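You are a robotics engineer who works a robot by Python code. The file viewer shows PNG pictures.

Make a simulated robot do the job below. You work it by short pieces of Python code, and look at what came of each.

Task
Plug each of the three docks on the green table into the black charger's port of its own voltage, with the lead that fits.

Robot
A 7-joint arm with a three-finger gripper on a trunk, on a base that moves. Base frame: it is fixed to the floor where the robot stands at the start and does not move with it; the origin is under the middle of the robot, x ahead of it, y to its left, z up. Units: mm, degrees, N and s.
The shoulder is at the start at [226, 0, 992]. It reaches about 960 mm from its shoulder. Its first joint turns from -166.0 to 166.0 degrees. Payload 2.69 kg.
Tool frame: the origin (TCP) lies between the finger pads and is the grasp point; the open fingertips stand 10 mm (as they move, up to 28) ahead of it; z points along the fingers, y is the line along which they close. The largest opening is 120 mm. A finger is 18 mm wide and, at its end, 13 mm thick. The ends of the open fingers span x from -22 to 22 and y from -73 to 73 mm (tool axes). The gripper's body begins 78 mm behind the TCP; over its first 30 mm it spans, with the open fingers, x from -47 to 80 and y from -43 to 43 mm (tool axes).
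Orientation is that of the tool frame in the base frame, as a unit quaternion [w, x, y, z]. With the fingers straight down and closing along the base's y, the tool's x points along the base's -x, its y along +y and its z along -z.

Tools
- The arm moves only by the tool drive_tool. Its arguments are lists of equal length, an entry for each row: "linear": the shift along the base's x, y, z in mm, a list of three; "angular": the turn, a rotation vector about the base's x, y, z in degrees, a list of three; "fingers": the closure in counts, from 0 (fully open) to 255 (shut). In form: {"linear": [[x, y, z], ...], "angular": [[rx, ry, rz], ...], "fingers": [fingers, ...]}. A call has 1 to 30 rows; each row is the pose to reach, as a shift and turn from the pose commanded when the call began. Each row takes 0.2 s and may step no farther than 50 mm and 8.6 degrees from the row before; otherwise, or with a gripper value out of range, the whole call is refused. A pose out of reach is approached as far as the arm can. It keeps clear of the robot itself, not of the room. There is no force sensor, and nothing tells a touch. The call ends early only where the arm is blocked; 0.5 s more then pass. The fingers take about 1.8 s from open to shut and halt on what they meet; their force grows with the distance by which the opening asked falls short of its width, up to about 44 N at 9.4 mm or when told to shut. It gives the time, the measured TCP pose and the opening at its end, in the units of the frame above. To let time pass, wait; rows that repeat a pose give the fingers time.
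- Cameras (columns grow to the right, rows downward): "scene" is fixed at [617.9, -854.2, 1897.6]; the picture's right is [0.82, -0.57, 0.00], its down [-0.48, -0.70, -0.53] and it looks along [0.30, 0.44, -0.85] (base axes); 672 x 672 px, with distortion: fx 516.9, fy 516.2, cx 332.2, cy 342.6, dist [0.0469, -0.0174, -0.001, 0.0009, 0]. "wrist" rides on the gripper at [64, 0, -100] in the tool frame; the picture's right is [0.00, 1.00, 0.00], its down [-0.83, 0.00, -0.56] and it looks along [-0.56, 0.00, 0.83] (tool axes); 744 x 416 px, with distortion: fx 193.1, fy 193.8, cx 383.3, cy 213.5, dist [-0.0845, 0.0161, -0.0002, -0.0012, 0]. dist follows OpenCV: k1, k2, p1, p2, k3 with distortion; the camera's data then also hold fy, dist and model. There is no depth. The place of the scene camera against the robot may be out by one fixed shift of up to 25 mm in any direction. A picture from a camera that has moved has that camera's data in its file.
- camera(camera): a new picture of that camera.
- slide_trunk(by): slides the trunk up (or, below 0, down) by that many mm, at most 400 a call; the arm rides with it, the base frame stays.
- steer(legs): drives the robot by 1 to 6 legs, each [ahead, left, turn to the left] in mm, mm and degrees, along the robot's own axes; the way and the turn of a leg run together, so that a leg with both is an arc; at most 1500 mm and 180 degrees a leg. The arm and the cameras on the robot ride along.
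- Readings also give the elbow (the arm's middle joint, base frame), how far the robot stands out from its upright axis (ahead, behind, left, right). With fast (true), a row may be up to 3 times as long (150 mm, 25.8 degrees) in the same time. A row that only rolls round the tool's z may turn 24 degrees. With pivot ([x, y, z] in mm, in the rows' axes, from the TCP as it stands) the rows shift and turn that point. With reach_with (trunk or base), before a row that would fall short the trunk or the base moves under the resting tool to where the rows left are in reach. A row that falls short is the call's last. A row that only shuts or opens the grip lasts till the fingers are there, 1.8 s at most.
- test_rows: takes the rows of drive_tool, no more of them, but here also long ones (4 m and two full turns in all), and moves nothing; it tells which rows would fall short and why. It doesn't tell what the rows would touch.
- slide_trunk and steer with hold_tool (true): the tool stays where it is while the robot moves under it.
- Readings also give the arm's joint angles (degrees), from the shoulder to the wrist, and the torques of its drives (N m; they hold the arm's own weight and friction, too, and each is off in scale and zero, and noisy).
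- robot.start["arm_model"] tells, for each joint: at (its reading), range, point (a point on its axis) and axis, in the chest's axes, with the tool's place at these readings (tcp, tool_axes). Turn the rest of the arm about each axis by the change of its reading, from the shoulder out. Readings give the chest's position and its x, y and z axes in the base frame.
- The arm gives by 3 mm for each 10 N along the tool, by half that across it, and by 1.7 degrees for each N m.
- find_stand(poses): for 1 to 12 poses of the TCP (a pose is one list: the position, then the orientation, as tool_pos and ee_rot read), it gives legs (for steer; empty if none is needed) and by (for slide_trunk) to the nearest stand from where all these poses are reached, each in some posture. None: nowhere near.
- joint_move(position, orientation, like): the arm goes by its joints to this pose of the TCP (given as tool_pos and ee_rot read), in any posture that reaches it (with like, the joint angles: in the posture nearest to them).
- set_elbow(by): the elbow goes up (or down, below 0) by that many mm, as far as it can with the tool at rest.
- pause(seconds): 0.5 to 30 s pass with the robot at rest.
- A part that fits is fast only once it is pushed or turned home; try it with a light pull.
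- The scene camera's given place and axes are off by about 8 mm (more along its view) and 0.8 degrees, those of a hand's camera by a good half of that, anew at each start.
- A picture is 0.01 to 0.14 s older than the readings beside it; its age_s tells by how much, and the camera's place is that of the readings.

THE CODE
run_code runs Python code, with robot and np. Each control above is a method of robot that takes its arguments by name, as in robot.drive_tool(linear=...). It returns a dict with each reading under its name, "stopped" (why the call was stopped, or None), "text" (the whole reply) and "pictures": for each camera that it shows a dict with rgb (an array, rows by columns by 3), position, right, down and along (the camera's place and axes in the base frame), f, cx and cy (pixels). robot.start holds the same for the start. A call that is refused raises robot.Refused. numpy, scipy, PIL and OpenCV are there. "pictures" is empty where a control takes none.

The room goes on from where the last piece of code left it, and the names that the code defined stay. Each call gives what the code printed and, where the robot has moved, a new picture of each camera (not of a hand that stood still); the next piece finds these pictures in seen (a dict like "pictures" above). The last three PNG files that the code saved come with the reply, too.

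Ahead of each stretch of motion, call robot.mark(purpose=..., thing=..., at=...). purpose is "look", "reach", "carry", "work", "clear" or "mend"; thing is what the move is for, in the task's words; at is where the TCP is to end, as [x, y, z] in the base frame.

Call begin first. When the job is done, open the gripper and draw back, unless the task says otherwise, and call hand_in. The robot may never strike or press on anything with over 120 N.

Request:
begin()

```text
The code runs in /workdir/runs/start0.
time_s: 0.0
tool_pos: [423.8, -383.5, 1058.9]
ee_rot: [0.0, 0.0, 1.0, -0.001]
opening: 119.9
joint angles: [6.0, 116.1, 65.2, 98.1, -120.9, -108.1, -115.0]
joint torques: [0.2, 13.42, -8.95, -3.47, 0.08, 0.04, 0.02]
elbow: [539.9, -65.3, 1163.5]
trunk travel left (down, up): [-569.0, 44.0]
robot x, y, heading: [0.6, -1.4, 0.0]
stands out: [612.0, 306.0, 306.0, 465.0]
chest position: [126.1, -0.7, 991.6]
chest axes: [[1.0, 0.0, 0.0], [0.0, 1.0, 0.0], [0.0, 0.0, 1.0]]
at 0 s; pictures: scene, wrist
```

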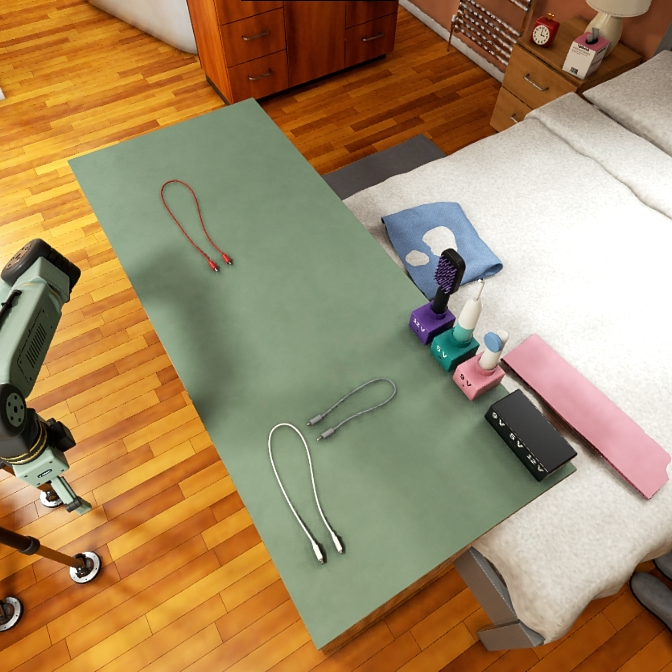

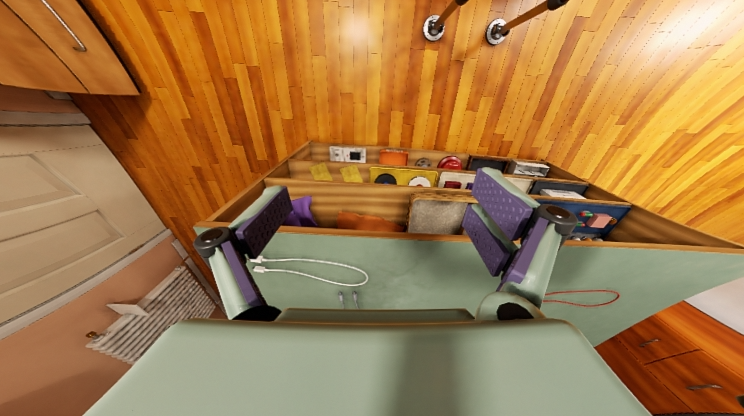

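```python
import numpy as np, cv2
from PIL import Image
S=robot.start
for k,v in S.items():
    if k not in('pictures',): print(k, v)
for c,p in S['pictures'].items():
    print(c,{k:v for k,v in p.items() if k!='rgb'})
def crop(rgb,x0,y0,x1,y1,s,name):
    im=Image.fromarray(rgb[y0:y1,x0:x1]).resize((int((x1-x0)*s),int((y1-y0)*s)),Image.BICUBIC); im.save(name)
sc=S['pictures']['scene']['rgb']
crop(sc,390,230,600,500,4,'a.png')
crop(sc,250,360,420,580,5,'b.png')
crop(sc,140,160,260,290,7,'c.png')
```

```text
stopped None
text time_s: 0.0
tool_pos: [423.8, -383.5, 1058.9]
ee_rot: [0.0, 0.0, 1.0, -0.001]
opening: 119.9
joint angles: [6.0, 116.1, 65.2, 98.1, -120.9, -108.1, -115.0]
joint torques: [0.2, 13.42, -8.95, -3.47, 0.08, 0.04, 0.02]
elbow: [539.9, -65.3, 1163.5]
trunk travel left (down, up): [-569.0, 44.0]
robot x, y, heading: [0.6, -1.4, 0.0]
stands out: [612.0, 306.0, 306.0, 465.0]
chest position: [126.1, -0.7, 991.6]
chest axes: [[1.0, 0.0, 0.0], [0.0, 1.0, 0.0], [0.0, 0.0, 1.0]]
time_s 0.0
tool_pos [423.8, -383.5, 1058.9]
ee_rot [0.0, 0.0, 1.0, -0.001]
opening 119.9
joint angles [6.0, 116.1, 65.2, 98.1, -120.9, -108.1, -115.0]
joint torques [0.2, 13.42, -8.95, -3.47, 0.08, 0.04, 0.02]
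elbow [539.9, -65.3, 1163.5]
trunk travel left (down, up) [-569.0, 44.0]
robot x, y, heading [0.6, -1.4, 0.0]
stands out [612.0, 306.0, 306.0, 465.0]
chest position [126.1, -0.7, 991.6]
chest axes [[1.0, 0.0, 0.0], [0.0, 1.0, 0.0], [0.0, 0.0, 1.0]]
arm_model {'at': [6.0, 116.12, 65.17, 98.07, -120.92, -108.1, -114.98], 'range': [[-164.0, 164.0], [-66.0, 124.0], [-147.0, 147.0], [2.0, 147.0], [-164.0, 164.0], [-115.0, 115.0], [-172.0, 172.0]], 'point': [[100.0, 0.0, 100.0], [100.0, 0.0, 0.0], [196.4, -10.1, 47.5], [411.6, -64.9, 171.8], [395.2, -171.8, 224.9], [296.9, -382.7, 301.2], [297.0, -382.7, 231.2]], 'axis': [[0.0, 0.0, -1.0], [-0.1045, -0.9945, 0.0], [0.8929, -0.0939, 0.4403], [0.3535, -0.4595, -0.8148], [-0.4014, -0.8613, 0.3115], [-0.9065, 0.4222, -0.0008], [0.0003, -0.0011, -1.0]], 'slides': [False, False, False, False, False, False, False], 'tcp': [297.0, -382.9, 65.8], 'tool_axes': [[-1.0, -0.0002, -0.0003], [-0.0002, 1.0, -0.0011], [0.0003, -0.0011, -1.0]]}
scene {'position': array([ 617.9, -854.2, 1897.6]), 'right': array([ 0.8247, -0.5655,  0.    ]), 'down': array([-0.4802, -0.7003, -0.5283]), 'along': array([ 0.2987,  0.4357, -0.8491]), 'f': 516.9, 'cx': 332.2, 'cy': 342.6, 'fy': 516.2, 'dist': array([ 0.0469, -0.0174, -0.001 ,  0.0009,  0.    ]), 'model': 'radial', 'age_s': 0.039}
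wrist {'position': array([ 356.9, -383.9, 1157.6]), 'right': array([-0.0058,  1.    , -0.0014]), 'down': array([0.8312, 0.0056, 0.5561]), 'along': array([ 0.5561,  0.0021, -0.8312]), 'f': 193.1, 'cx': 383.3, 'cy': 213.5, 'fy': 193.8, 'dist': array([-0.0845,  0.0161, -0.0002, -0.0012,  0.    ]), 'model': 'radial', 'age_s': 0.027}
at 0 s; pictures: a.png, b.png, c.png
```

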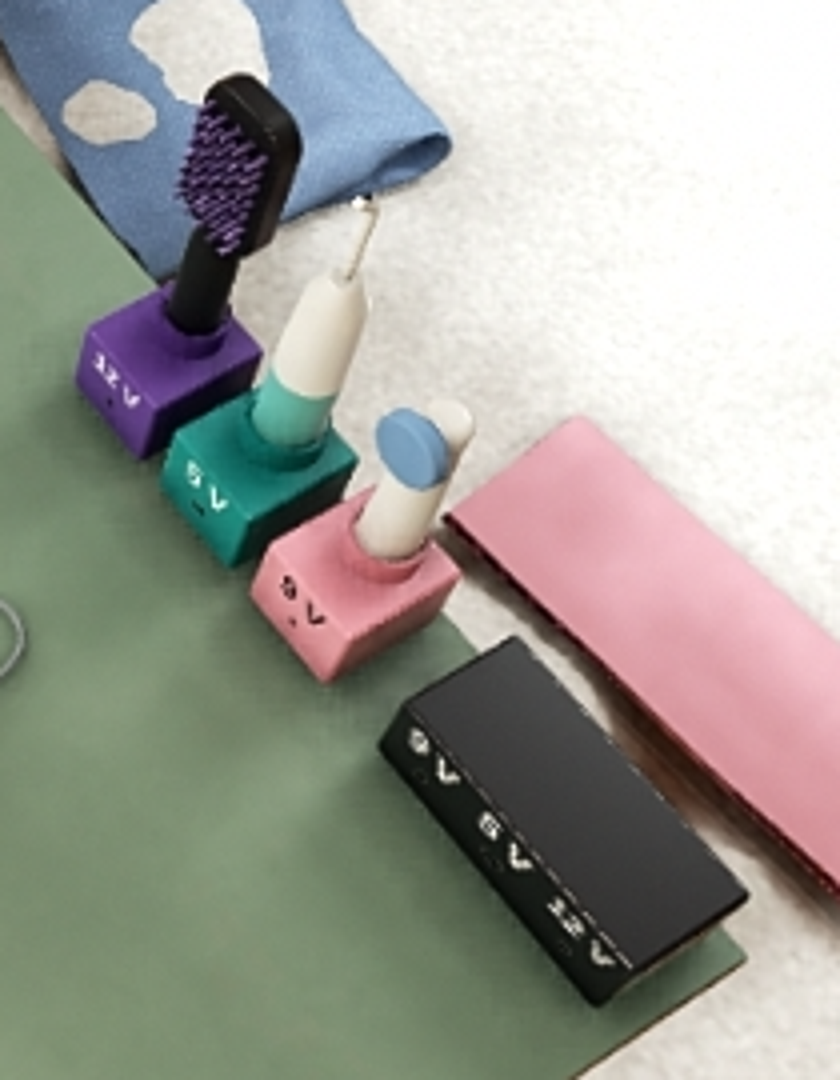

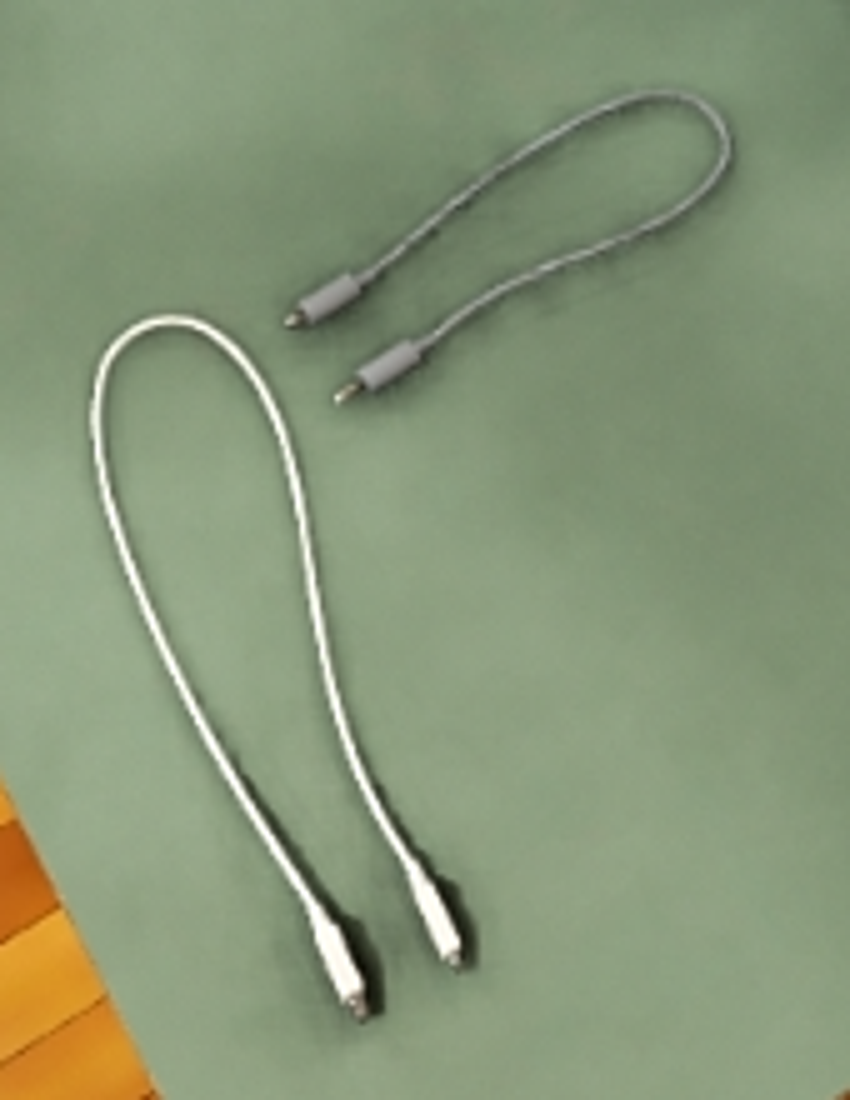

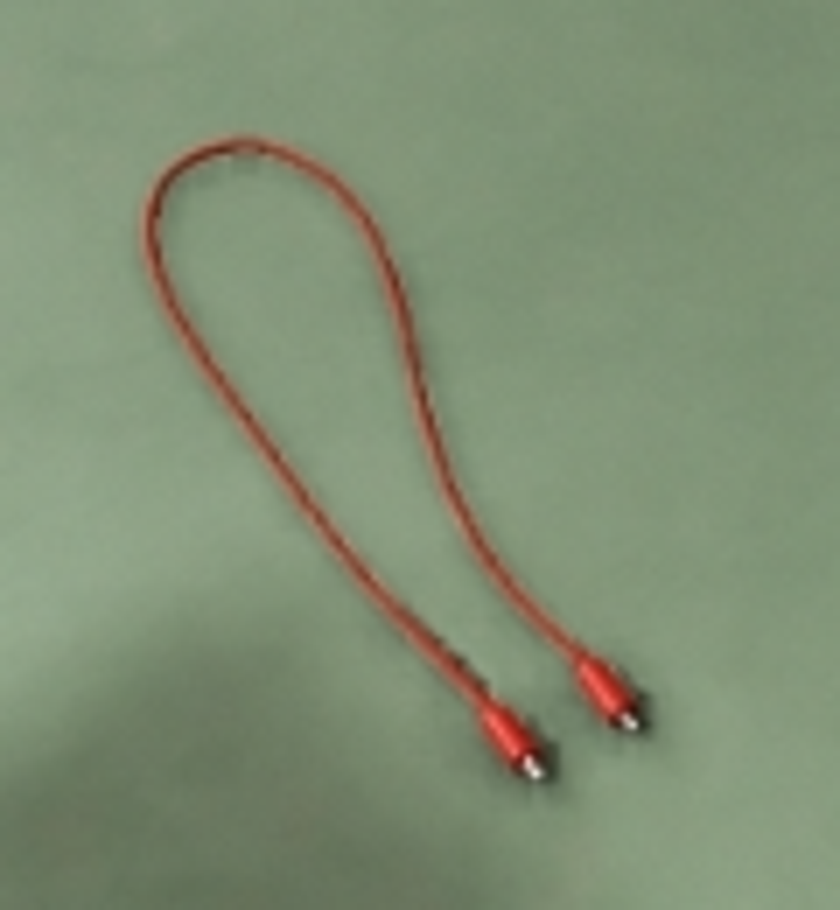

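```python
from scipy.spatial.transform import Rotation as Rot
from scipy.optimize import least_squares
np.set_printoptions(precision=2,suppress=True,linewidth=160)
def KD(p): return np.array([[p['f'],0,p['cx']],[0,p['fy'],p['cy']],[0,0,1.]]),np.array(p['dist'],float)
def RC(p): return np.stack([p['right'],p['down'],p['along']],1)
def ray(p,uv):
    K,D=KD(p)
    n=cv2.undistortPointsIter(np.array([[uv]],float),K,D,None,None,(3,100,1e-10))[0,0]
    d=RC(p)@np.array([n[0],n[1],1]); return np.array(p['position'],float),d/np.linalg.norm(d)
def proj(p,X):
    K,D=KD(p); X=np.atleast_2d(np.array(X,float)); Xc=(X-p['position'])@RC(p)
    return cv2.projectPoints(Xc,np.zeros(3),np.zeros(3),K,D)[0][:,0]
def onz(p,uv,z):
    o,d=ray(p,uv); return o+d*(z-o[2])/d[2]
def onplane(p,uv,P,n):
    o,d=ray(p,uv); return o+d*((P-o)@n)/(d@n)
def tri(obs):
    A=np.zeros((3,3));b=np.zeros(3)
    for p,uv in obs:
        o,d=ray(p,uv);M=np.eye(3)-np.outer(d,d);A+=M;b+=M@o
    X=np.linalg.solve(A,b)
    return X,[np.round(proj(p,X)[0]-uv,1) for p,uv in obs]
s0=S['pictures']['scene'];w0=S['pictures']['wrist']
crop(w0['rgb'],180,200,420,330,5,'a.png')
crop(w0['rgb'],520,200,744,330,5,'b.png')
```

```text
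at 0 s; pictures: a.png, b.png
```

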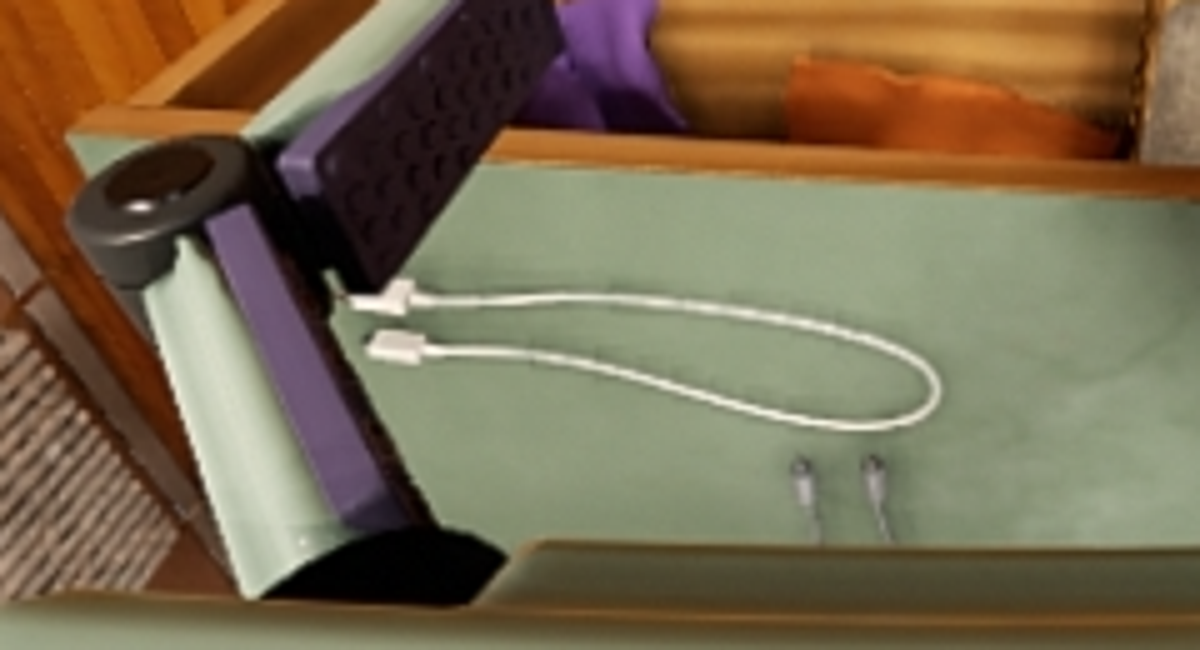

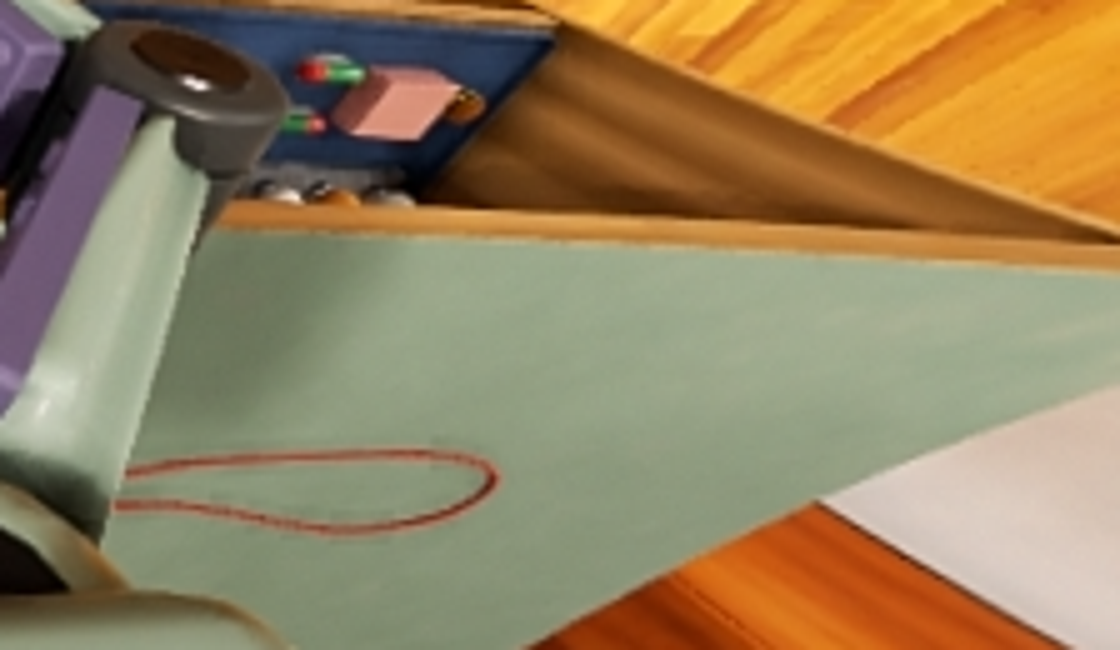

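```python
def W(x,y,x0,y0,s): return (x0+(x+.5)/s-.5,y0+(y+.5)/s-.5)
print('corner',tri([(s0,(318,650)),(w0,W(66,135,180,200,5))]))
print('white near rear',tri([(s0,W(320,925,250,360,5)),(w0,W(412,297,180,200,5))]))
print('white far rear',tri([(s0,W(418,880,250,360,5)),(w0,W(422,348,180,200,5))]))
print('grey A tip',tri([(s0,W(290,322,250,360,5)),(w0,W(873,460,180,200,5))]))
print('grey B tip',tri([(s0,W(338,398,250,360,5)),(w0,W(800,462,180,200,5))]))
print('white loop',tri([(s0,W(140,325,250,360,5)),(w0,W(938,390,180,200,5))]))
print('red loop',tri([(s0,W(200,152,140,160,7)),(w0,W(495,478,520,200,5))]))
```

```text
corner (array([ 612.11, -818.16,  834.3 ]), [array([-0., -0.]), array([-0., -0.])])
white near rear (array([ 698.76, -672.42,  847.12]), [array([-0.2,  0.8]), array([0.5, 0.4])])
white far rear (array([ 738.11, -681.06,  846.27]), [array([-0.3,  1.5]), array([0.9, 0.7])])
grey A tip (array([ 824.2 , -458.96,  845.  ]), [array([0.1, 1.2]), array([0.8, 0.5])])
grey B tip (array([ 822.25, -499.46,  847.43]), [array([0. , 0.6]), array([0.4, 0.3])])
white loop (array([ 770.28, -421.22,  839.73]), [array([0.1, 1.3]), array([0.9, 0.6])])
red loop (array([914.79, 440.25, 822.21]), [array([2. , 1.3]), array([2.9, 0.4])])
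at 0 s; pictures: none, as the robot has not moved
```

```python
zt=838
for n,uv in dict(c1=(318,650),c2=(577,470),c3=(253,98),c4=(68,160)).items(): print(n,onz(s0,uv,zt))
A=lambda x,y:W(x,y,390,230,4)
for n,uv in dict(pur_fl=A(76,378),pur_fr=A(142,460),teal_fl=A(163,480),teal_fr=A(233,567),pink_fl=A(251,594),pink_fr=A(326,684),pink_br=A(447,603),ch_fl=A(379,746),ch_fr=A(598,1007)).items(): print(n,onz(s0,uv,zt))
for h in (40,50,60):
  print(h)
  for n,uv in dict(pur_fl=A(86,335),pur_fr=A(155,414),pur_br=A(262,351),teal_fl=A(174,435),teal_fr=A(246,518),pink_fl=A(270,548),pink_fr=A(342,637),pink_br=A(461,572),ch_fl=A(403,703),ch_fr=A(632,972),ch_bl=A(514,635),ch_br=A(749,897)).items(): print('  ',n,onz(s0,uv,zt+h))
B=lambda x,y:W(x,y,250,360,5)
C=lambda x,y:W(x,y,140,160,7)
for n,uv in dict(gAtip=B(286,324),gAf=B(303,313),gAr=B(358,281),gBtip=B(335,402),gBf=B(362,381),gBr=B(418,350),gloop=B(725,125),wNtip=B(364,1020),wNf=B(354,992),wNr=B(324,928),wFtip=B(458,969),wFf=B(451,950),wFr=B(420,883),rNtip=C(540,778),rNf=C(524,758),rNr=C(490,710),rFtip=C(635,728),rFf=C(620,708),rFr=C(585,660),rloop=C(200,152)).items(): print(n,onz(s0,uv,zt+6))
def length(pts,f): 
    P=np.array([onz(s0,f(*q),zt+2) for q in pts]); return np.linalg.norm(np.diff(P,axis=0),axis=1).sum()
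print('grey',length([(358,281),(400,255),(460,195),(550,135),(630,97),(680,95),(715,115),(728,150),(715,185),(670,217),(590,252),(500,292),(418,350)],B))
print('white',length([(324,928),(250,810),(170,670),(115,535),(96,430),(102,365),(135,326),(180,319),(230,345),(275,410),(303,520),(318,630),(345,735),(385,825),(420,883)],B))
print('red',length([(490,710),(380,590),(290,480),(200,350),(155,265),(152,205),(190,160),(245,145),(320,175),(375,240),(405,330),(430,440),(470,540),(520,605),(585,660)],C))
```

```text
c1 [ 612.06 -818.33  838.  ]
c2 [1232.35 -853.93  838.  ]
c3 [1319.73  642.11  838.  ]
c4 [698.02 682.23 838.  ]
pur_fl [1176.39 -372.75  838.  ]
pur_fr [1171.58 -441.57  838.  ]
teal_fl [1172.83 -459.48  838.  ]
teal_fr [1167.9  -527.87  838.  ]
pink_fl [1164.64 -547.17  838.  ]
pink_fr [1161.05 -613.98  838.  ]
pink_br [1253.07 -614.7   838.  ]
ch_fl [1159.26 -658.37  838.  ]
ch_fr [1150.44 -827.33  838.  ]
40
   pur_fl [1179.85 -369.98  878.  ]
   pur_fr [1177.35 -436.96  878.  ]
   pur_br [1258.73 -438.45  878.  ]
   teal_fl [1177.01 -454.43  878.  ]
   teal_fr [1174.23 -520.3   878.  ]
   pink_fl [1172.31 -542.65  878.  ]
   pink_fr [1167.14 -606.85  878.  ]
   pink_br [1249.27 -613.93  878.  ]
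   ch_fl [1166.79 -654.55  878.  ]
   ch_fr [1157.26 -825.37  878.  ]
   ch_bl [1245.05 -658.55  878.  ]
   ch_br [1234.81 -831.08  878.  ]
50
   pur_fl [1174.34 -374.73  888.  ]
   pur_fr [1171.86 -441.06  888.  ]
   pur_br [1252.45 -442.53  888.  ]
   teal_fl [1171.52 -458.35  888.  ]
   teal_fr [1168.77 -523.58  888.  ]
   pink_fl [1166.87 -545.71  888.  ]
   pink_fr [1161.75 -609.27  888.  ]
   pink_br [1243.08 -616.28  888.  ]
   ch_fl [1161.41 -656.51  888.  ]
   ch_fr [1151.97 -825.65  888.  ]
   ch_bl [1238.9  -660.46  888.  ]
   ch_br [1228.76 -831.31  888.  ]
60
   pur_fl [1168.83 -379.48  898.  ]
   pur_fr [1166.37 -445.15  898.  ]
   pur_br [1246.16 -446.6   898.  ]
   teal_fl [1166.04 -462.28  898.  ]
   teal_fr [1163.31 -526.85  898.  ]
   pink_fl [1161.43 -548.77  898.  ]
   pink_fr [1156.36 -611.7   898.  ]
   pink_br [1236.89 -618.64  898.  ]
   ch_fl [1156.03 -658.47  898.  ]
   ch_fr [1146.68 -825.93  898.  ]
   ch_bl [1232.75 -662.38  898.  ]
   ch_br [1222.71 -831.54  898.  ]
gAtip [ 823.65 -455.94  844.  ]
gAf [ 832.59 -455.82  844.  ]
gAr [ 860.88 -456.83  844.  ]
gBtip [ 821.48 -497.96  844.  ]
gBf [ 836.34 -496.59  844.  ]
gBr [ 864.33 -498.51  844.  ]
gloop [1042.03 -487.37  844.  ]
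wNtip [ 695.22 -708.4   844.  ]
wNf [ 697.54 -698.14  844.  ]
wNr [ 700.69 -672.7   844.  ]
wFtip [ 734.73 -713.78  844.  ]
wFf [ 736.4  -706.73  844.  ]
wFr [ 740.39 -680.06  844.  ]
rNtip [864.52  40.63 844.  ]
rNf [864.12  52.6  844.  ]
rNr [864.52  80.76 844.  ]
rFtip [905.52  42.16 844.  ]
rFf [905.58  54.05 844.  ]
rFr [906.04  82.71 844.  ]
rloop [906.43 422.44 844.  ]
grey 392.3348923717636
white 565.0229296618235
red 727.0670131242703
at 0 s; pictures: none, as the robot has not moved
```

```python
def avg(cam,n=8):
    ps=[robot.camera(camera=cam)['pictures'][cam] for i in range(n)]
    p=dict(ps[-1]); p['rgb']=np.mean([q['rgb'].astype(float) for q in ps],0); return p
s1=avg('scene',12)
def zoom(p,x0,y0,x1,y1,s,name=None,gamma=1.0,gain=1.0):
    a=np.asarray(p['rgb'],float)[y0:y1,x0:x1]/255
    a=np.clip(gain*a**gamma,0,1)
    a=cv2.resize(a,None,fx=s,fy=s,interpolation=cv2.INTER_CUBIC)
    im=Image.fromarray((np.clip(a,0,1)*255).astype(np.uint8))
    if name: im.save(name)
    return im
zoom(s1,480,395,560,490,11,'a.png',0.5,1.2)
zoom(s1,400,305,485,405,11,'b.png',0.8)
zoom(w0,180,150,600,330,3,'c.png',0.7)
for uv in [(85,566),(50,495),(8,610)]: print(onz(s0,uv,0))
for uv in [(433,27),(497,32)]: print(onz(w0,uv,0))
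```

```text
[  96.24 -141.81    0.  ]
[ 77.24 160.15   0.  ]
[-150.52 -128.04    0.  ]
[ 101.14 -157.02    0.  ]
[106.56 148.46   0.  ]
at 0 s; pictures: a.png, b.png, c.png
```

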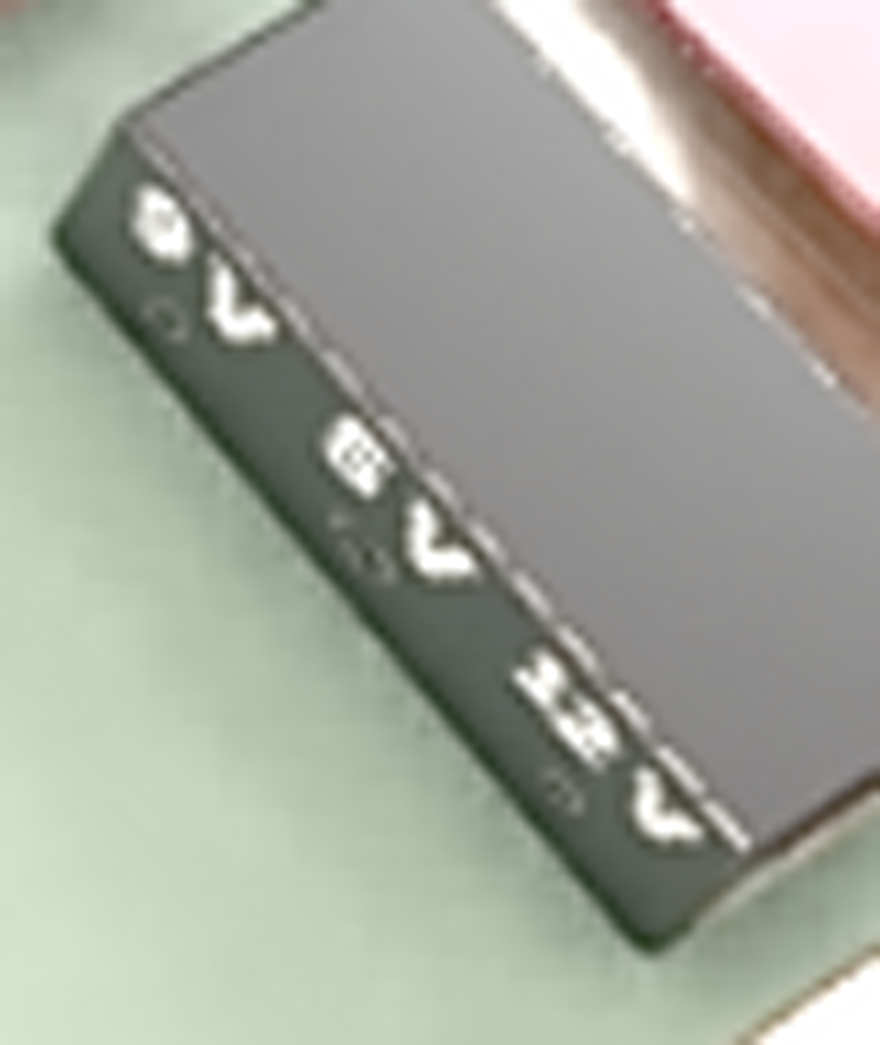

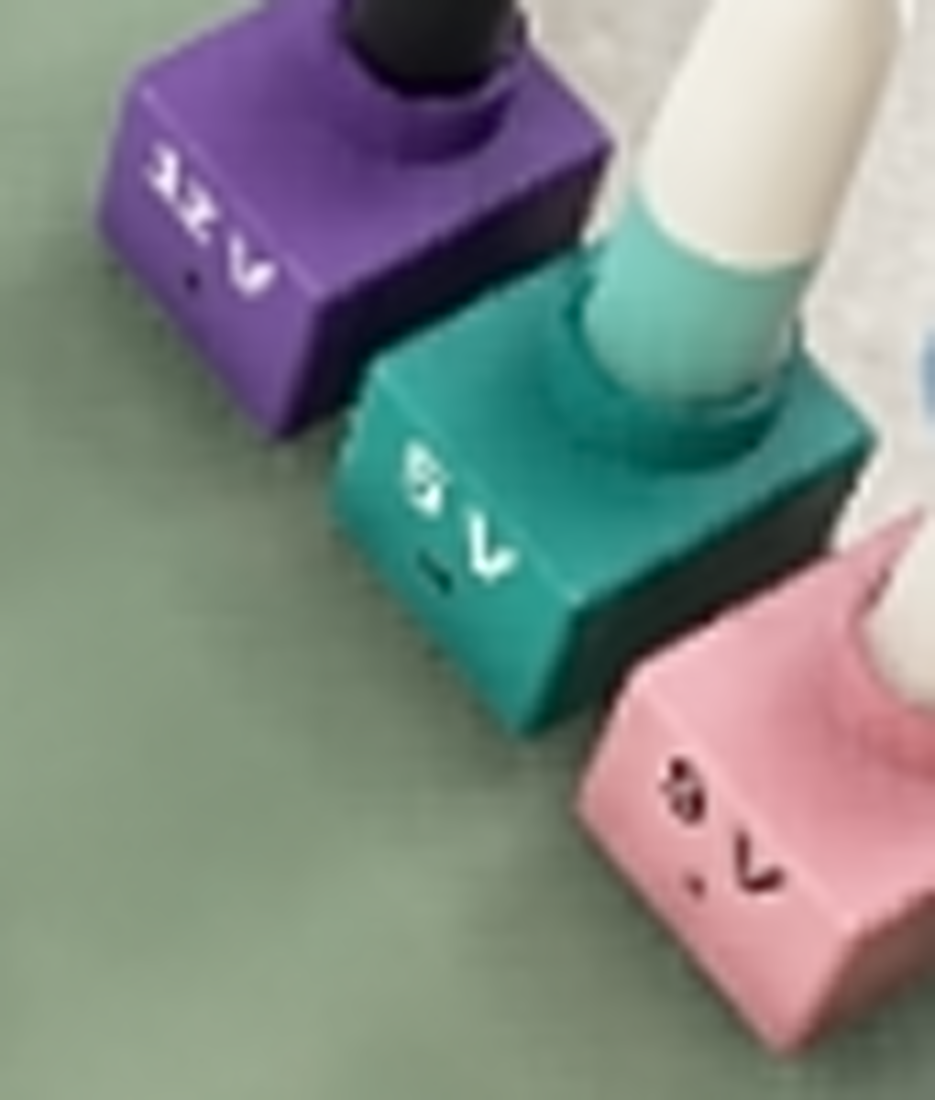

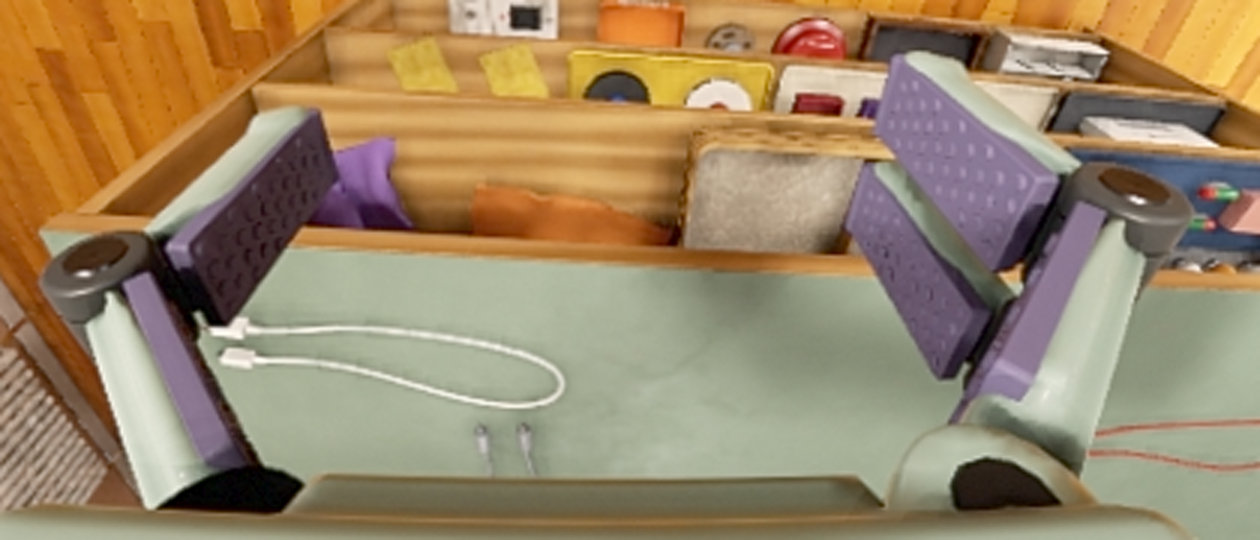

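```python
AM=S['arm_model']
def fk(q,chest=None):
    T=np.eye(4); pts=[]
    for i in range(7):
        a=np.array(AM['axis'][i]);a=a/np.linalg.norm(a);p=np.array(AM['point'][i])
        pts.append((T@np.r_[p,1])[:3])
        R=Rot.from_rotvec(a*np.radians(q[i]-AM['at'][i])).as_matrix()
        M=np.eye(4);M[:3,:3]=R;M[:3,3]=p-R@p;T=T@M
    P=(T@np.r_[AM['tcp'],1])[:3];R=T[:3,:3]@np.array(AM['tool_axes']).T
    if chest is not None: P=P+chest; pts=[x+chest for x in pts]
    return P,R,pts
print(fk([0]*7))
def Rtool(psi,tilt=0):
    R0=np.array([[-1,0,0],[0,1,0],[0,0,-1.]])
    return Rot.from_euler('z',psi,degrees=True).as_matrix()@Rot.from_euler('y',-tilt,degrees=True).as_matrix()@R0
def quat(R): q=Rot.from_matrix(R).as_quat(); return [q[3],q[0],q[1],q[2]]
def Rq(q): return Rot.from_quat([q[1],q[2],q[3],q[0]]).as_matrix()
print(Rtool(0,10))
for uv in [(140,95),(75,93),(100,140),(165,228),(200,280),(215,305),(310,143)]: print(uv,onz(w0,uv,0))
poses=[[1128,-797,880]+quat(Rtool(-3)),[1150,-407,880]+quat(Rtool(-3)),[864,75,866]+quat(Rtool(-90)),[700,-675,866]+quat(Rtool(-97)),[857,-456,866]+quat(Rtool(180))]
print(robot.find_stand(poses=[list(map(float,p)) for p in poses])['text'])
```

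```text
(array([  99.87,   -0.08, -955.45]), array([[-1., -0.,  0.],
       [-0.,  1., -0.],
       [-0., -0., -1.]]), [array([100.,   0., 100.]), array([100.,   0.,   0.]), array([  99.98,    0.03, -107.94]), array([ 135.26,    0.05, -359.97]), array([  99.97,   -0.02, -475.17]), array([ 100.01,   -0.06, -720.05]), array([  99.91,   -0.03, -790.05])])
[[-0.98  0.    0.17]
 [ 0.    1.    0.  ]
 [-0.17  0.   -0.98]]
(140, 95) [  352.84 -1732.3      0.  ]
(75, 93) [  354.35 -2065.32     0.  ]
(100, 140) [  589.15 -2164.5      0.  ]
(165, 228) [ 1290.3  -2210.49     0.  ]
(200, 280) [ 1974.17 -2280.13     0.  ]
(215, 305) [ 2444.43 -2363.22     0.  ]
(310, 143) [ 634.99 -816.55    0.  ]
legs: None
by: None
at 0 s; pictures: scene, wrist
```

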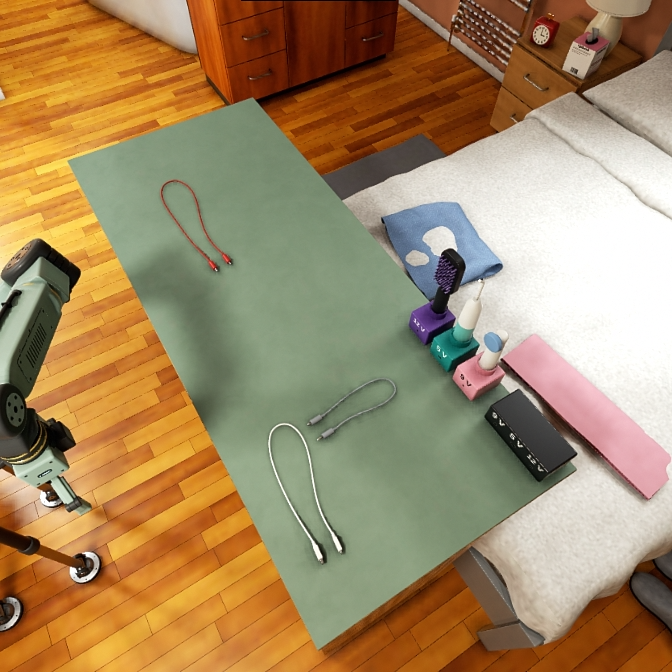

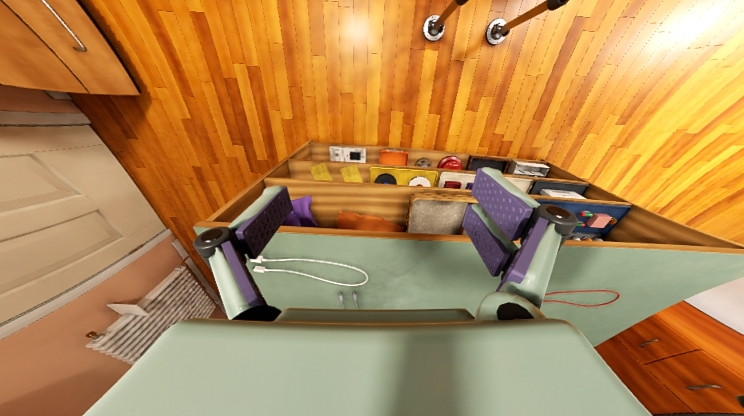

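```python
RNG=np.array(AM['range'])
AX=[np.array(a)/np.linalg.norm(a) for a in AM['axis']];PT=[np.array(p) for p in AM['point']]
def rv(a,t):
    K=np.array([[0,-a[2],a[1]],[a[2],0,-a[0]],[-a[1],a[0],0]]);return np.eye(3)+np.sin(t)*K+(1-np.cos(t))*K@K
def fk2(q):
    R=np.eye(3);t=np.zeros(3);pts=[];axs=[]
    for i in range(7):
        pts.append(R@PT[i]+t);axs.append(R@AX[i])
        Ri=rv(AX[i],np.radians(q[i]-AM['at'][i]));t=R@(PT[i]-Ri@PT[i])+t;R=R@Ri
    return R@np.array(AM['tcp'])+t,R@np.array(AM['tool_axes']).T,pts,axs
def ik(P,R,chest,q0,head=0,it=150,cent=0.0):
    H=Rot.from_euler('z',head,degrees=True).as_matrix()
    P=H.T@(np.array(P,float)-chest);R=H.T@R;q=np.array(q0,float)
    for k in range(it):
        p,r,pts,axs=fk2(q)
        e=np.r_[(P-p)/300,Rot.from_matrix(R@r.T).as_rotvec()]
        J=np.array([np.r_[np.cross(a,p-x)/300,a] for a,x in zip(axs,pts)]).T
        Ji=J.T@np.linalg.inv(J@J.T+1e-4*np.eye(6))
        dq=Ji@e
        if cent and k<it-10:
            g=np.exp(-(q-RNG[:,0])/12)-np.exp(-(RNG[:,1]-q)/12)
            dq+=(np.eye(7)-Ji@J)@g*cent
        dq=np.degrees(dq);dq*=min(1,15/(np.abs(dq).max()+1e-9))
        q=np.clip(q+dq,RNG[:,0],RNG[:,1])
        if not cent and np.abs(e).max()<1e-4:break
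    return q,np.linalg.norm(e),np.minimum(q-RNG[:,0],RNG[:,1]-q).min(),H@pts[3]+chest
rng=np.random.default_rng(0)
def sols(P,R,chest,n=14,head=0):
    out=[]
    for i in range(n):
        q,e,m,el=ik(P,R,chest,rng.uniform(RNG[:,0],RNG[:,1])*0.8+np.array([0,20,0,10,0,0,0]),head,cent=0.3,it=120)
        if e<3e-3 and not any(np.abs(q-o[0]).max()<20 for o in out): out.append((q,m,el))
    return sorted(out,key=lambda o:-o[1])
chest=np.array([406,-560,1030.])
for n,P,psi in [('grey',[857,-456,866],180),('pink',[1140,-578,880],-3),('c12',[1128,-797,880],-3),('white',[700,-675,866],-97)]:
    print(n)
    for q,m,el in sols(P,Rtool(psi),chest): print('  ',q.round(0),round(m),el.round(0))
```

```text
grey
   [ -82.   99.   82.  129. -102.  -91.  132.] 18 [ 589. -213. 1089.]
   [ 49.  99. -82. 129. 102. -91. -99.] 18 [ 765. -806. 1091.]
   [-82.  99.  82. 129.  78.  90. -48.] 18 [ 589. -213. 1092.]
   [ 49.  99. -82. 129. -78.  90.  81.] 18 [ 764. -806. 1092.]
pink
   [ 35. 100. -91.  67. 100. -93.  35.] 22 [ 816. -736. 1091.]
   [ -32.  100.   91.   67. -100.  -93.  -32.] 22 [ 825. -401. 1091.]
   [  35.  100.  -91.   67.  -81.   93. -145.] 22 [ 816. -737. 1090.]
   [-32.  99.  90.  67.  81.  93. 148.] 22 [ 825. -401. 1089.]
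c12
   [ -7. 100.  93.  55.  80.  93. 135.] 22 [ 863. -552. 1090.]
   [ -7. 100.  93.  55. -99. -93. -45.] 22 [ 863. -553. 1089.]
   [ 49. 100. -93.  55.  99. -93.  10.] 22 [ 767. -803. 1089.]
white
at 0 s; pictures: none, as the robot has not moved
```

```python
zoom(s1,305,528,355,570,20,'a.png',1.3)
zoom(s1,300,405,345,447,20,'b.png',1.0)
zoom(s1,200,247,240,280,22,'c.png',1.0)
```

```text
at 0 s; pictures: a.png, b.png, c.png
```

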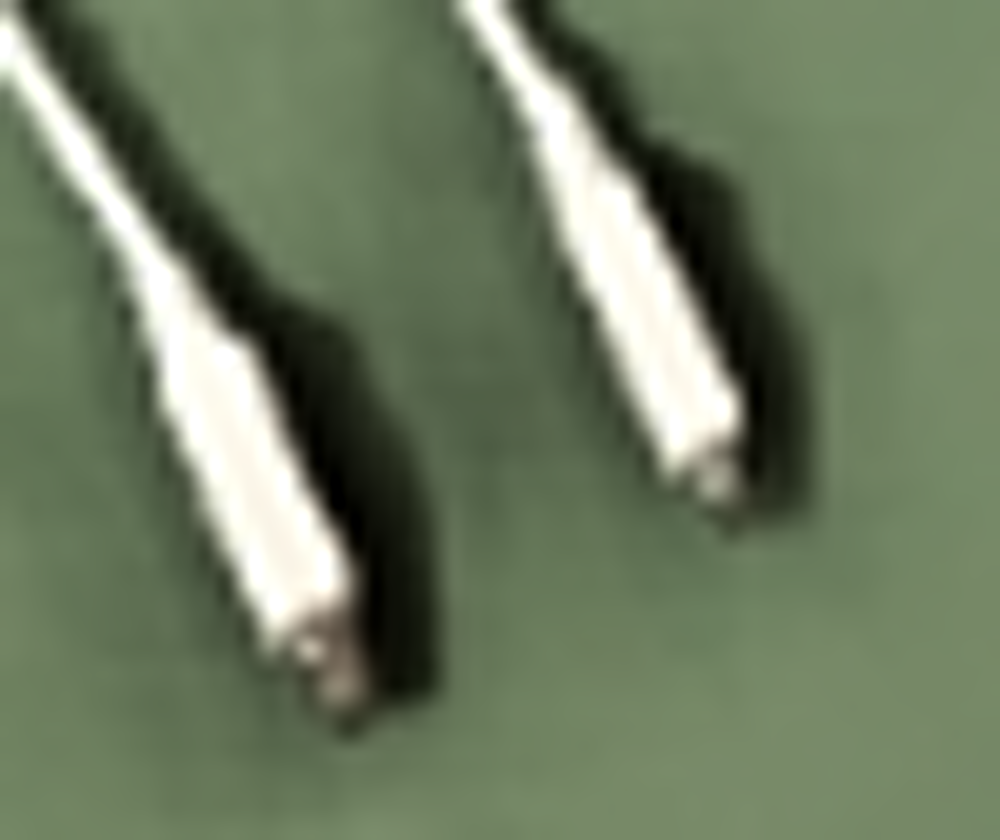

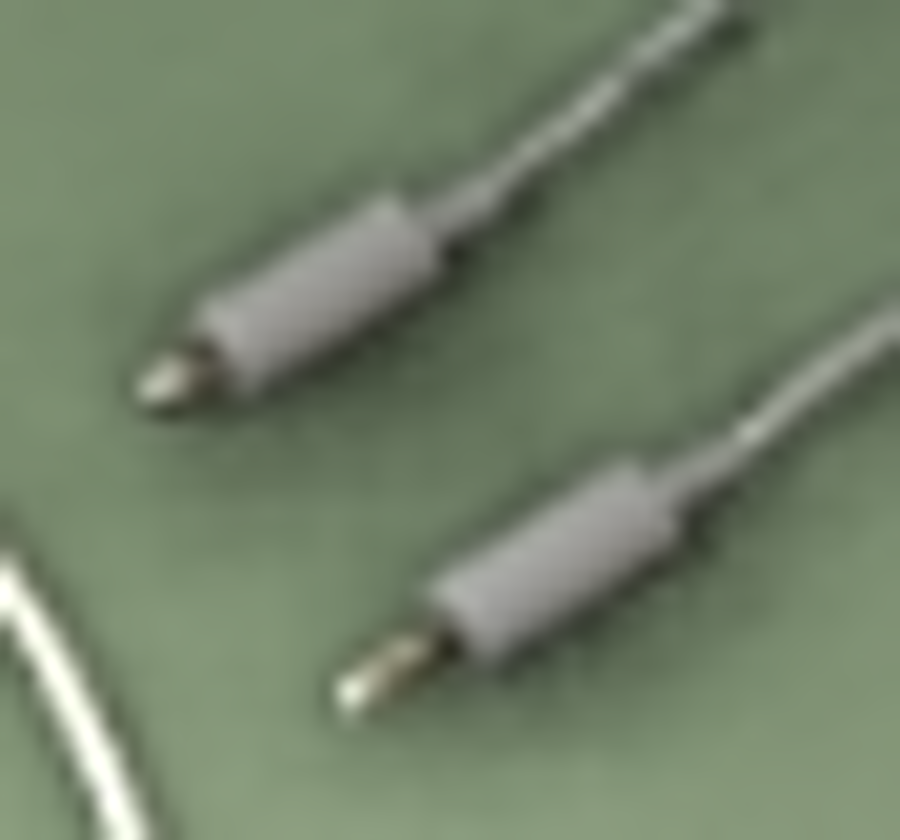

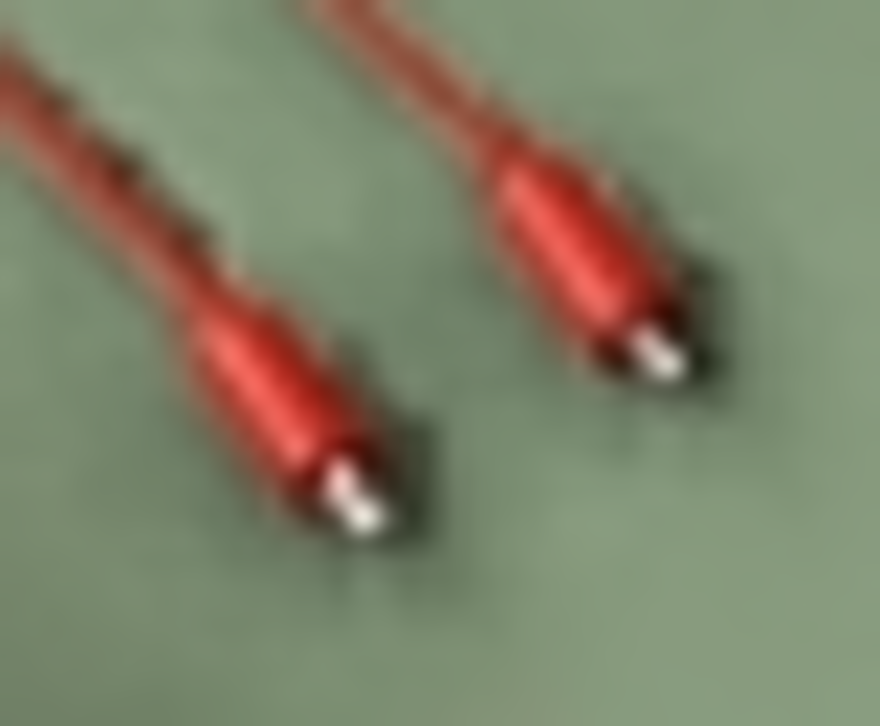

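```python
LOG=[]
def brief(r):
    print('t',r['time_s'],'pos',r['tool_pos'],'ypr',ypr(Rq(r['ee_rot'])),'open',r['opening'],'stop',r['stopped'])
    print('  q',r['joint angles'],'tau',r['joint torques'],'chest',r['chest position'])
def ypr(R):
    M=R@np.array([[-1,0,0],[0,1,0],[0,0,-1.]]); e=Rot.from_matrix(M).as_euler('ZYX',degrees=True); return np.round([e[0],-e[1],e[2]],2)
robot.mark(purpose='reach',thing='grey lead, thin plug',at=[714,-873,1059])
r=robot.steer(legs=[[290,-490,0]])
print(r['text'])
```

```text
time_s: 4.5
tool_pos: [710.9, -877.2, 1058.7]
ee_rot: [0.0, 0.0, 1.0, -0.001]
opening: 119.9
joint angles: [6.0, 116.1, 65.2, 98.1, -120.9, -108.1, -115.0]
joint torques: [0.16, 13.46, -9.27, -2.97, 0.05, 0.07, -0.03]
elbow: [825.3, -559.1, 1165.0]
trunk travel left (down, up): [-569.0, 44.0]
robot x, y, heading: [285.1, -495.2, -0.2]
stands out: [612.0, 306.0, 306.0, 464.0]
chest position: [414.4, -495.1, 991.5]
chest axes: [[1.0, 0.0008, 0.0002], [-0.0008, 1.0, -0.0002], [-0.0002, 0.0002, 1.0]]
at 4 s; pictures: scene, wrist
```

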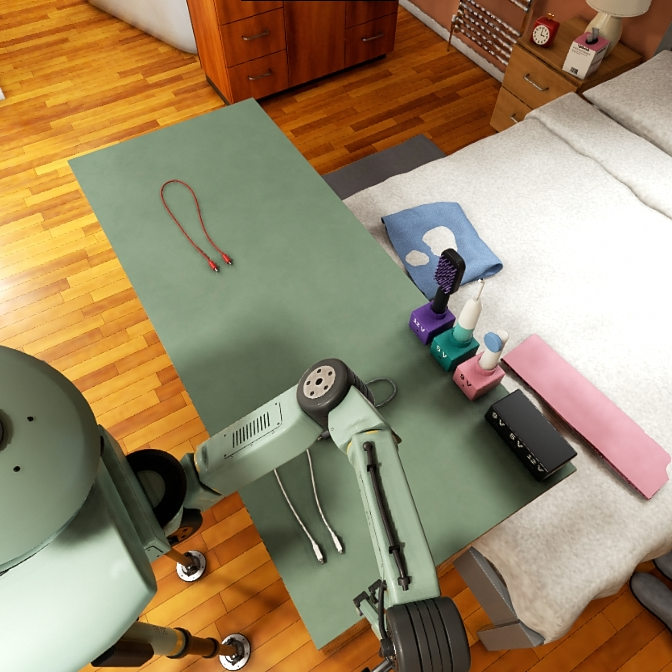

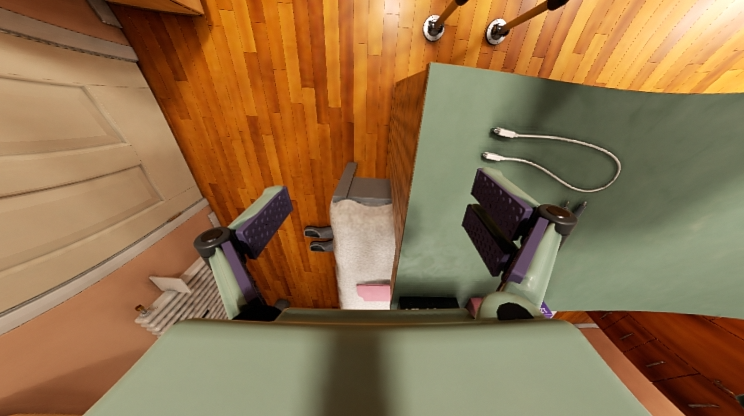

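```python
from scipy.interpolate import PchipInterpolator
ST=dict(P=np.array(r['tool_pos']),psi=0.,tilt=0.,roll=0.,f=0,r=r)
ST['R']=Rq(r['ee_rot'])
PICS={}
def RT(psi,tilt=0,roll=0):
    return Rot.from_euler('ZYX',[psi,-tilt,roll],degrees=True).as_matrix()@np.array([[-1,0,0],[0,1,0],[0,0,-1.]])
def snap(name,n=4):
    rs=[robot.camera(camera='wrist') for i in range(n)]
    p=dict(rs[-1]['pictures']['wrist']); p['rgb']=np.mean([q['pictures']['wrist']['rgb'].astype(float) for q in rs],0)
    rr=rs[-1] if 'tool_pos' in rs[-1] else ST['r']
    p['tp']=np.array(rr['tool_pos']);p['tR']=Rq(rr['ee_rot']);p['open']=rr['opening']
    PICS[name]=p; return p
def plan(wps,v=35,w=7.5,ease=True,nmin=2):
    # wps: [x,y,z,psi,tilt,roll,fingers]
    X=np.array([[*ST['P'],ST['psi'],ST['tilt'],ST['roll'],ST['f']]]+[list(a) for a in wps],float)
    d=np.maximum(np.linalg.norm(np.diff(X[:,:3],axis=0),axis=1)/v,np.linalg.norm(np.diff(X[:,3:6],axis=0),axis=1)/w)
    d=np.maximum(d,1e-3);s=np.r_[0,np.cumsum(d)]
    F=PchipInterpolator(s,X) if len(X)>2 else (lambda t:X[0]+np.outer(t/s[-1],X[1]-X[0]))
    D=F(np.linspace(0,s[-1],400))
    dd=np.maximum(np.linalg.norm(np.diff(D[:,:3],axis=0),axis=1)/v,np.linalg.norm(np.diff(D[:,3:6],axis=0),axis=1)/w)+1e-9
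    u=np.r_[0,np.cumsum(dd)];n=max(nmin,int(np.ceil(u[-1]+(1 if ease and u[-1]>3 else 0))))
    st=np.ones(n)
    if ease and u[-1]>3: st[0]=st[-1]=.5
    t=np.cumsum(st)/st.sum()*u[-1]
    return np.array([np.interp(t,u,D[:,k]) for k in range(7)]).T
def rows(Y):
    return dict(linear=[[float(a) for a in y[:3]-ST['P']] for y in Y],angular=[[float(a) for a in Rot.from_matrix(RT(*y[3:6])@ST['R'].T).as_rotvec(degrees=True)] for y in Y],fingers=[int(round(y[6])) for y in Y])
def test(Y): print(robot.test_rows(**rows(Y[:30]))['text'])
def run(Y,quiet=False):
    Y=np.array(Y,float)
    for i in range(0,len(Y),30):
        Z=Y[i:i+30];r=robot.drive_tool(**rows(Z));y=Z[-1]
        ST.update(P=y[:3].copy(),psi=y[3],tilt=y[4],roll=y[5],f=y[6],R=RT(*y[3:6]),r=r)
        if r['stopped']: print('STOPPED',r['text']);break
    if not quiet: brief(r); print('  err',np.array(r['tool_pos'])-ST['P'])
    return r
def go(wps,**k): return run(plan(wps,**k))
w1=snap('w1');print(w1['tp'])
print(robot.camera(camera='wrist').keys())
Y=plan([[790,-720,985,-75,0,0,185]]);print(len(Y));test(Y)
Y=plan([[790,-720,985,-75,0,0,185],[860,-497,930,-180,0,0,185]]);print(len(Y));test(Y)
zoom(w1,470,110,550,175,12,'a.png')
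```

```text
[ 710.9 -877.2 1058.7]
dict_keys(['stopped', 'text', 'taken', 'pictures'])
12
every row is in reach
26
every row is in reach
at 4 s; pictures: scene, wrist, a.png
```

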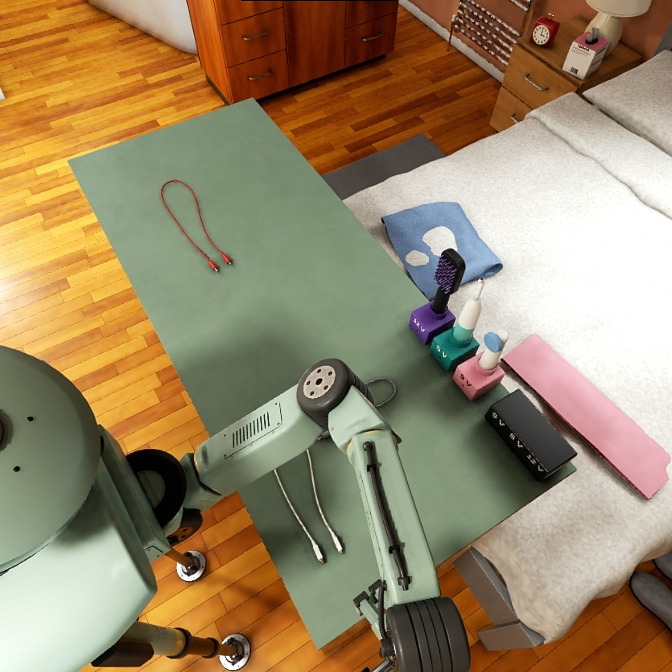

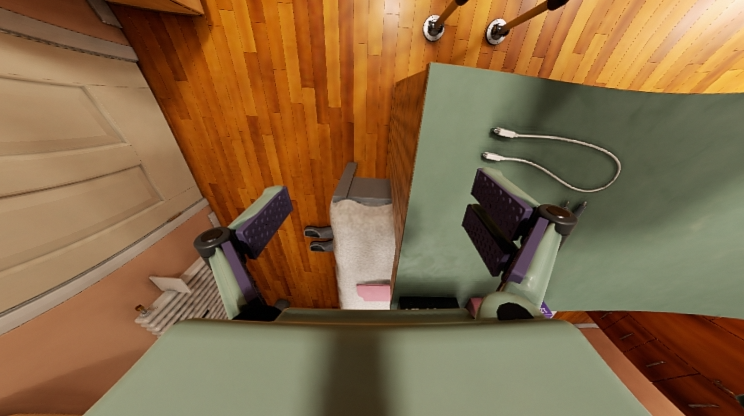

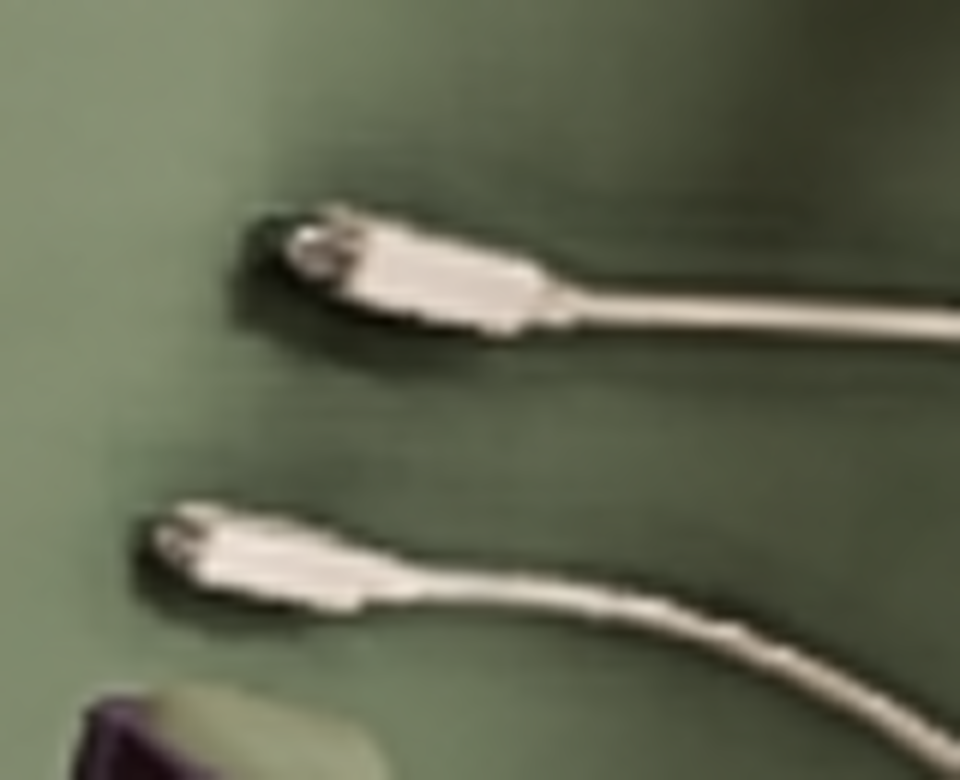

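```python
robot.mark(purpose='reach',thing='grey lead, thin plug',at=[860,-497,930])
r=go([[790,-715,955,-72,0,0,185]])
w2=snap('w2')
zoom(w2,222,60,522,300,3.5,'a.png')
print(proj(w2,[[697,-690,846],[738,-695,846]]))
```

```text
t 7.1 pos [790.6, -714.5, 952.6] ypr [-71.77   0.09   0.07] open 32.8 stop None
  q [-26.8, 104.4, 64.2, 123.4, -116.6, -102.3, -31.0] tau [0.59, 11.46, -9.14, -2.95, 0.08, 0.03, 0.05] chest [412.6, -494.9, 991.9]
  err [ 0.6  0.5 -2.4]
[[300.41 103.91]
 [340.77 122.61]]
at 7 s; pictures: scene, wrist, a.png
```

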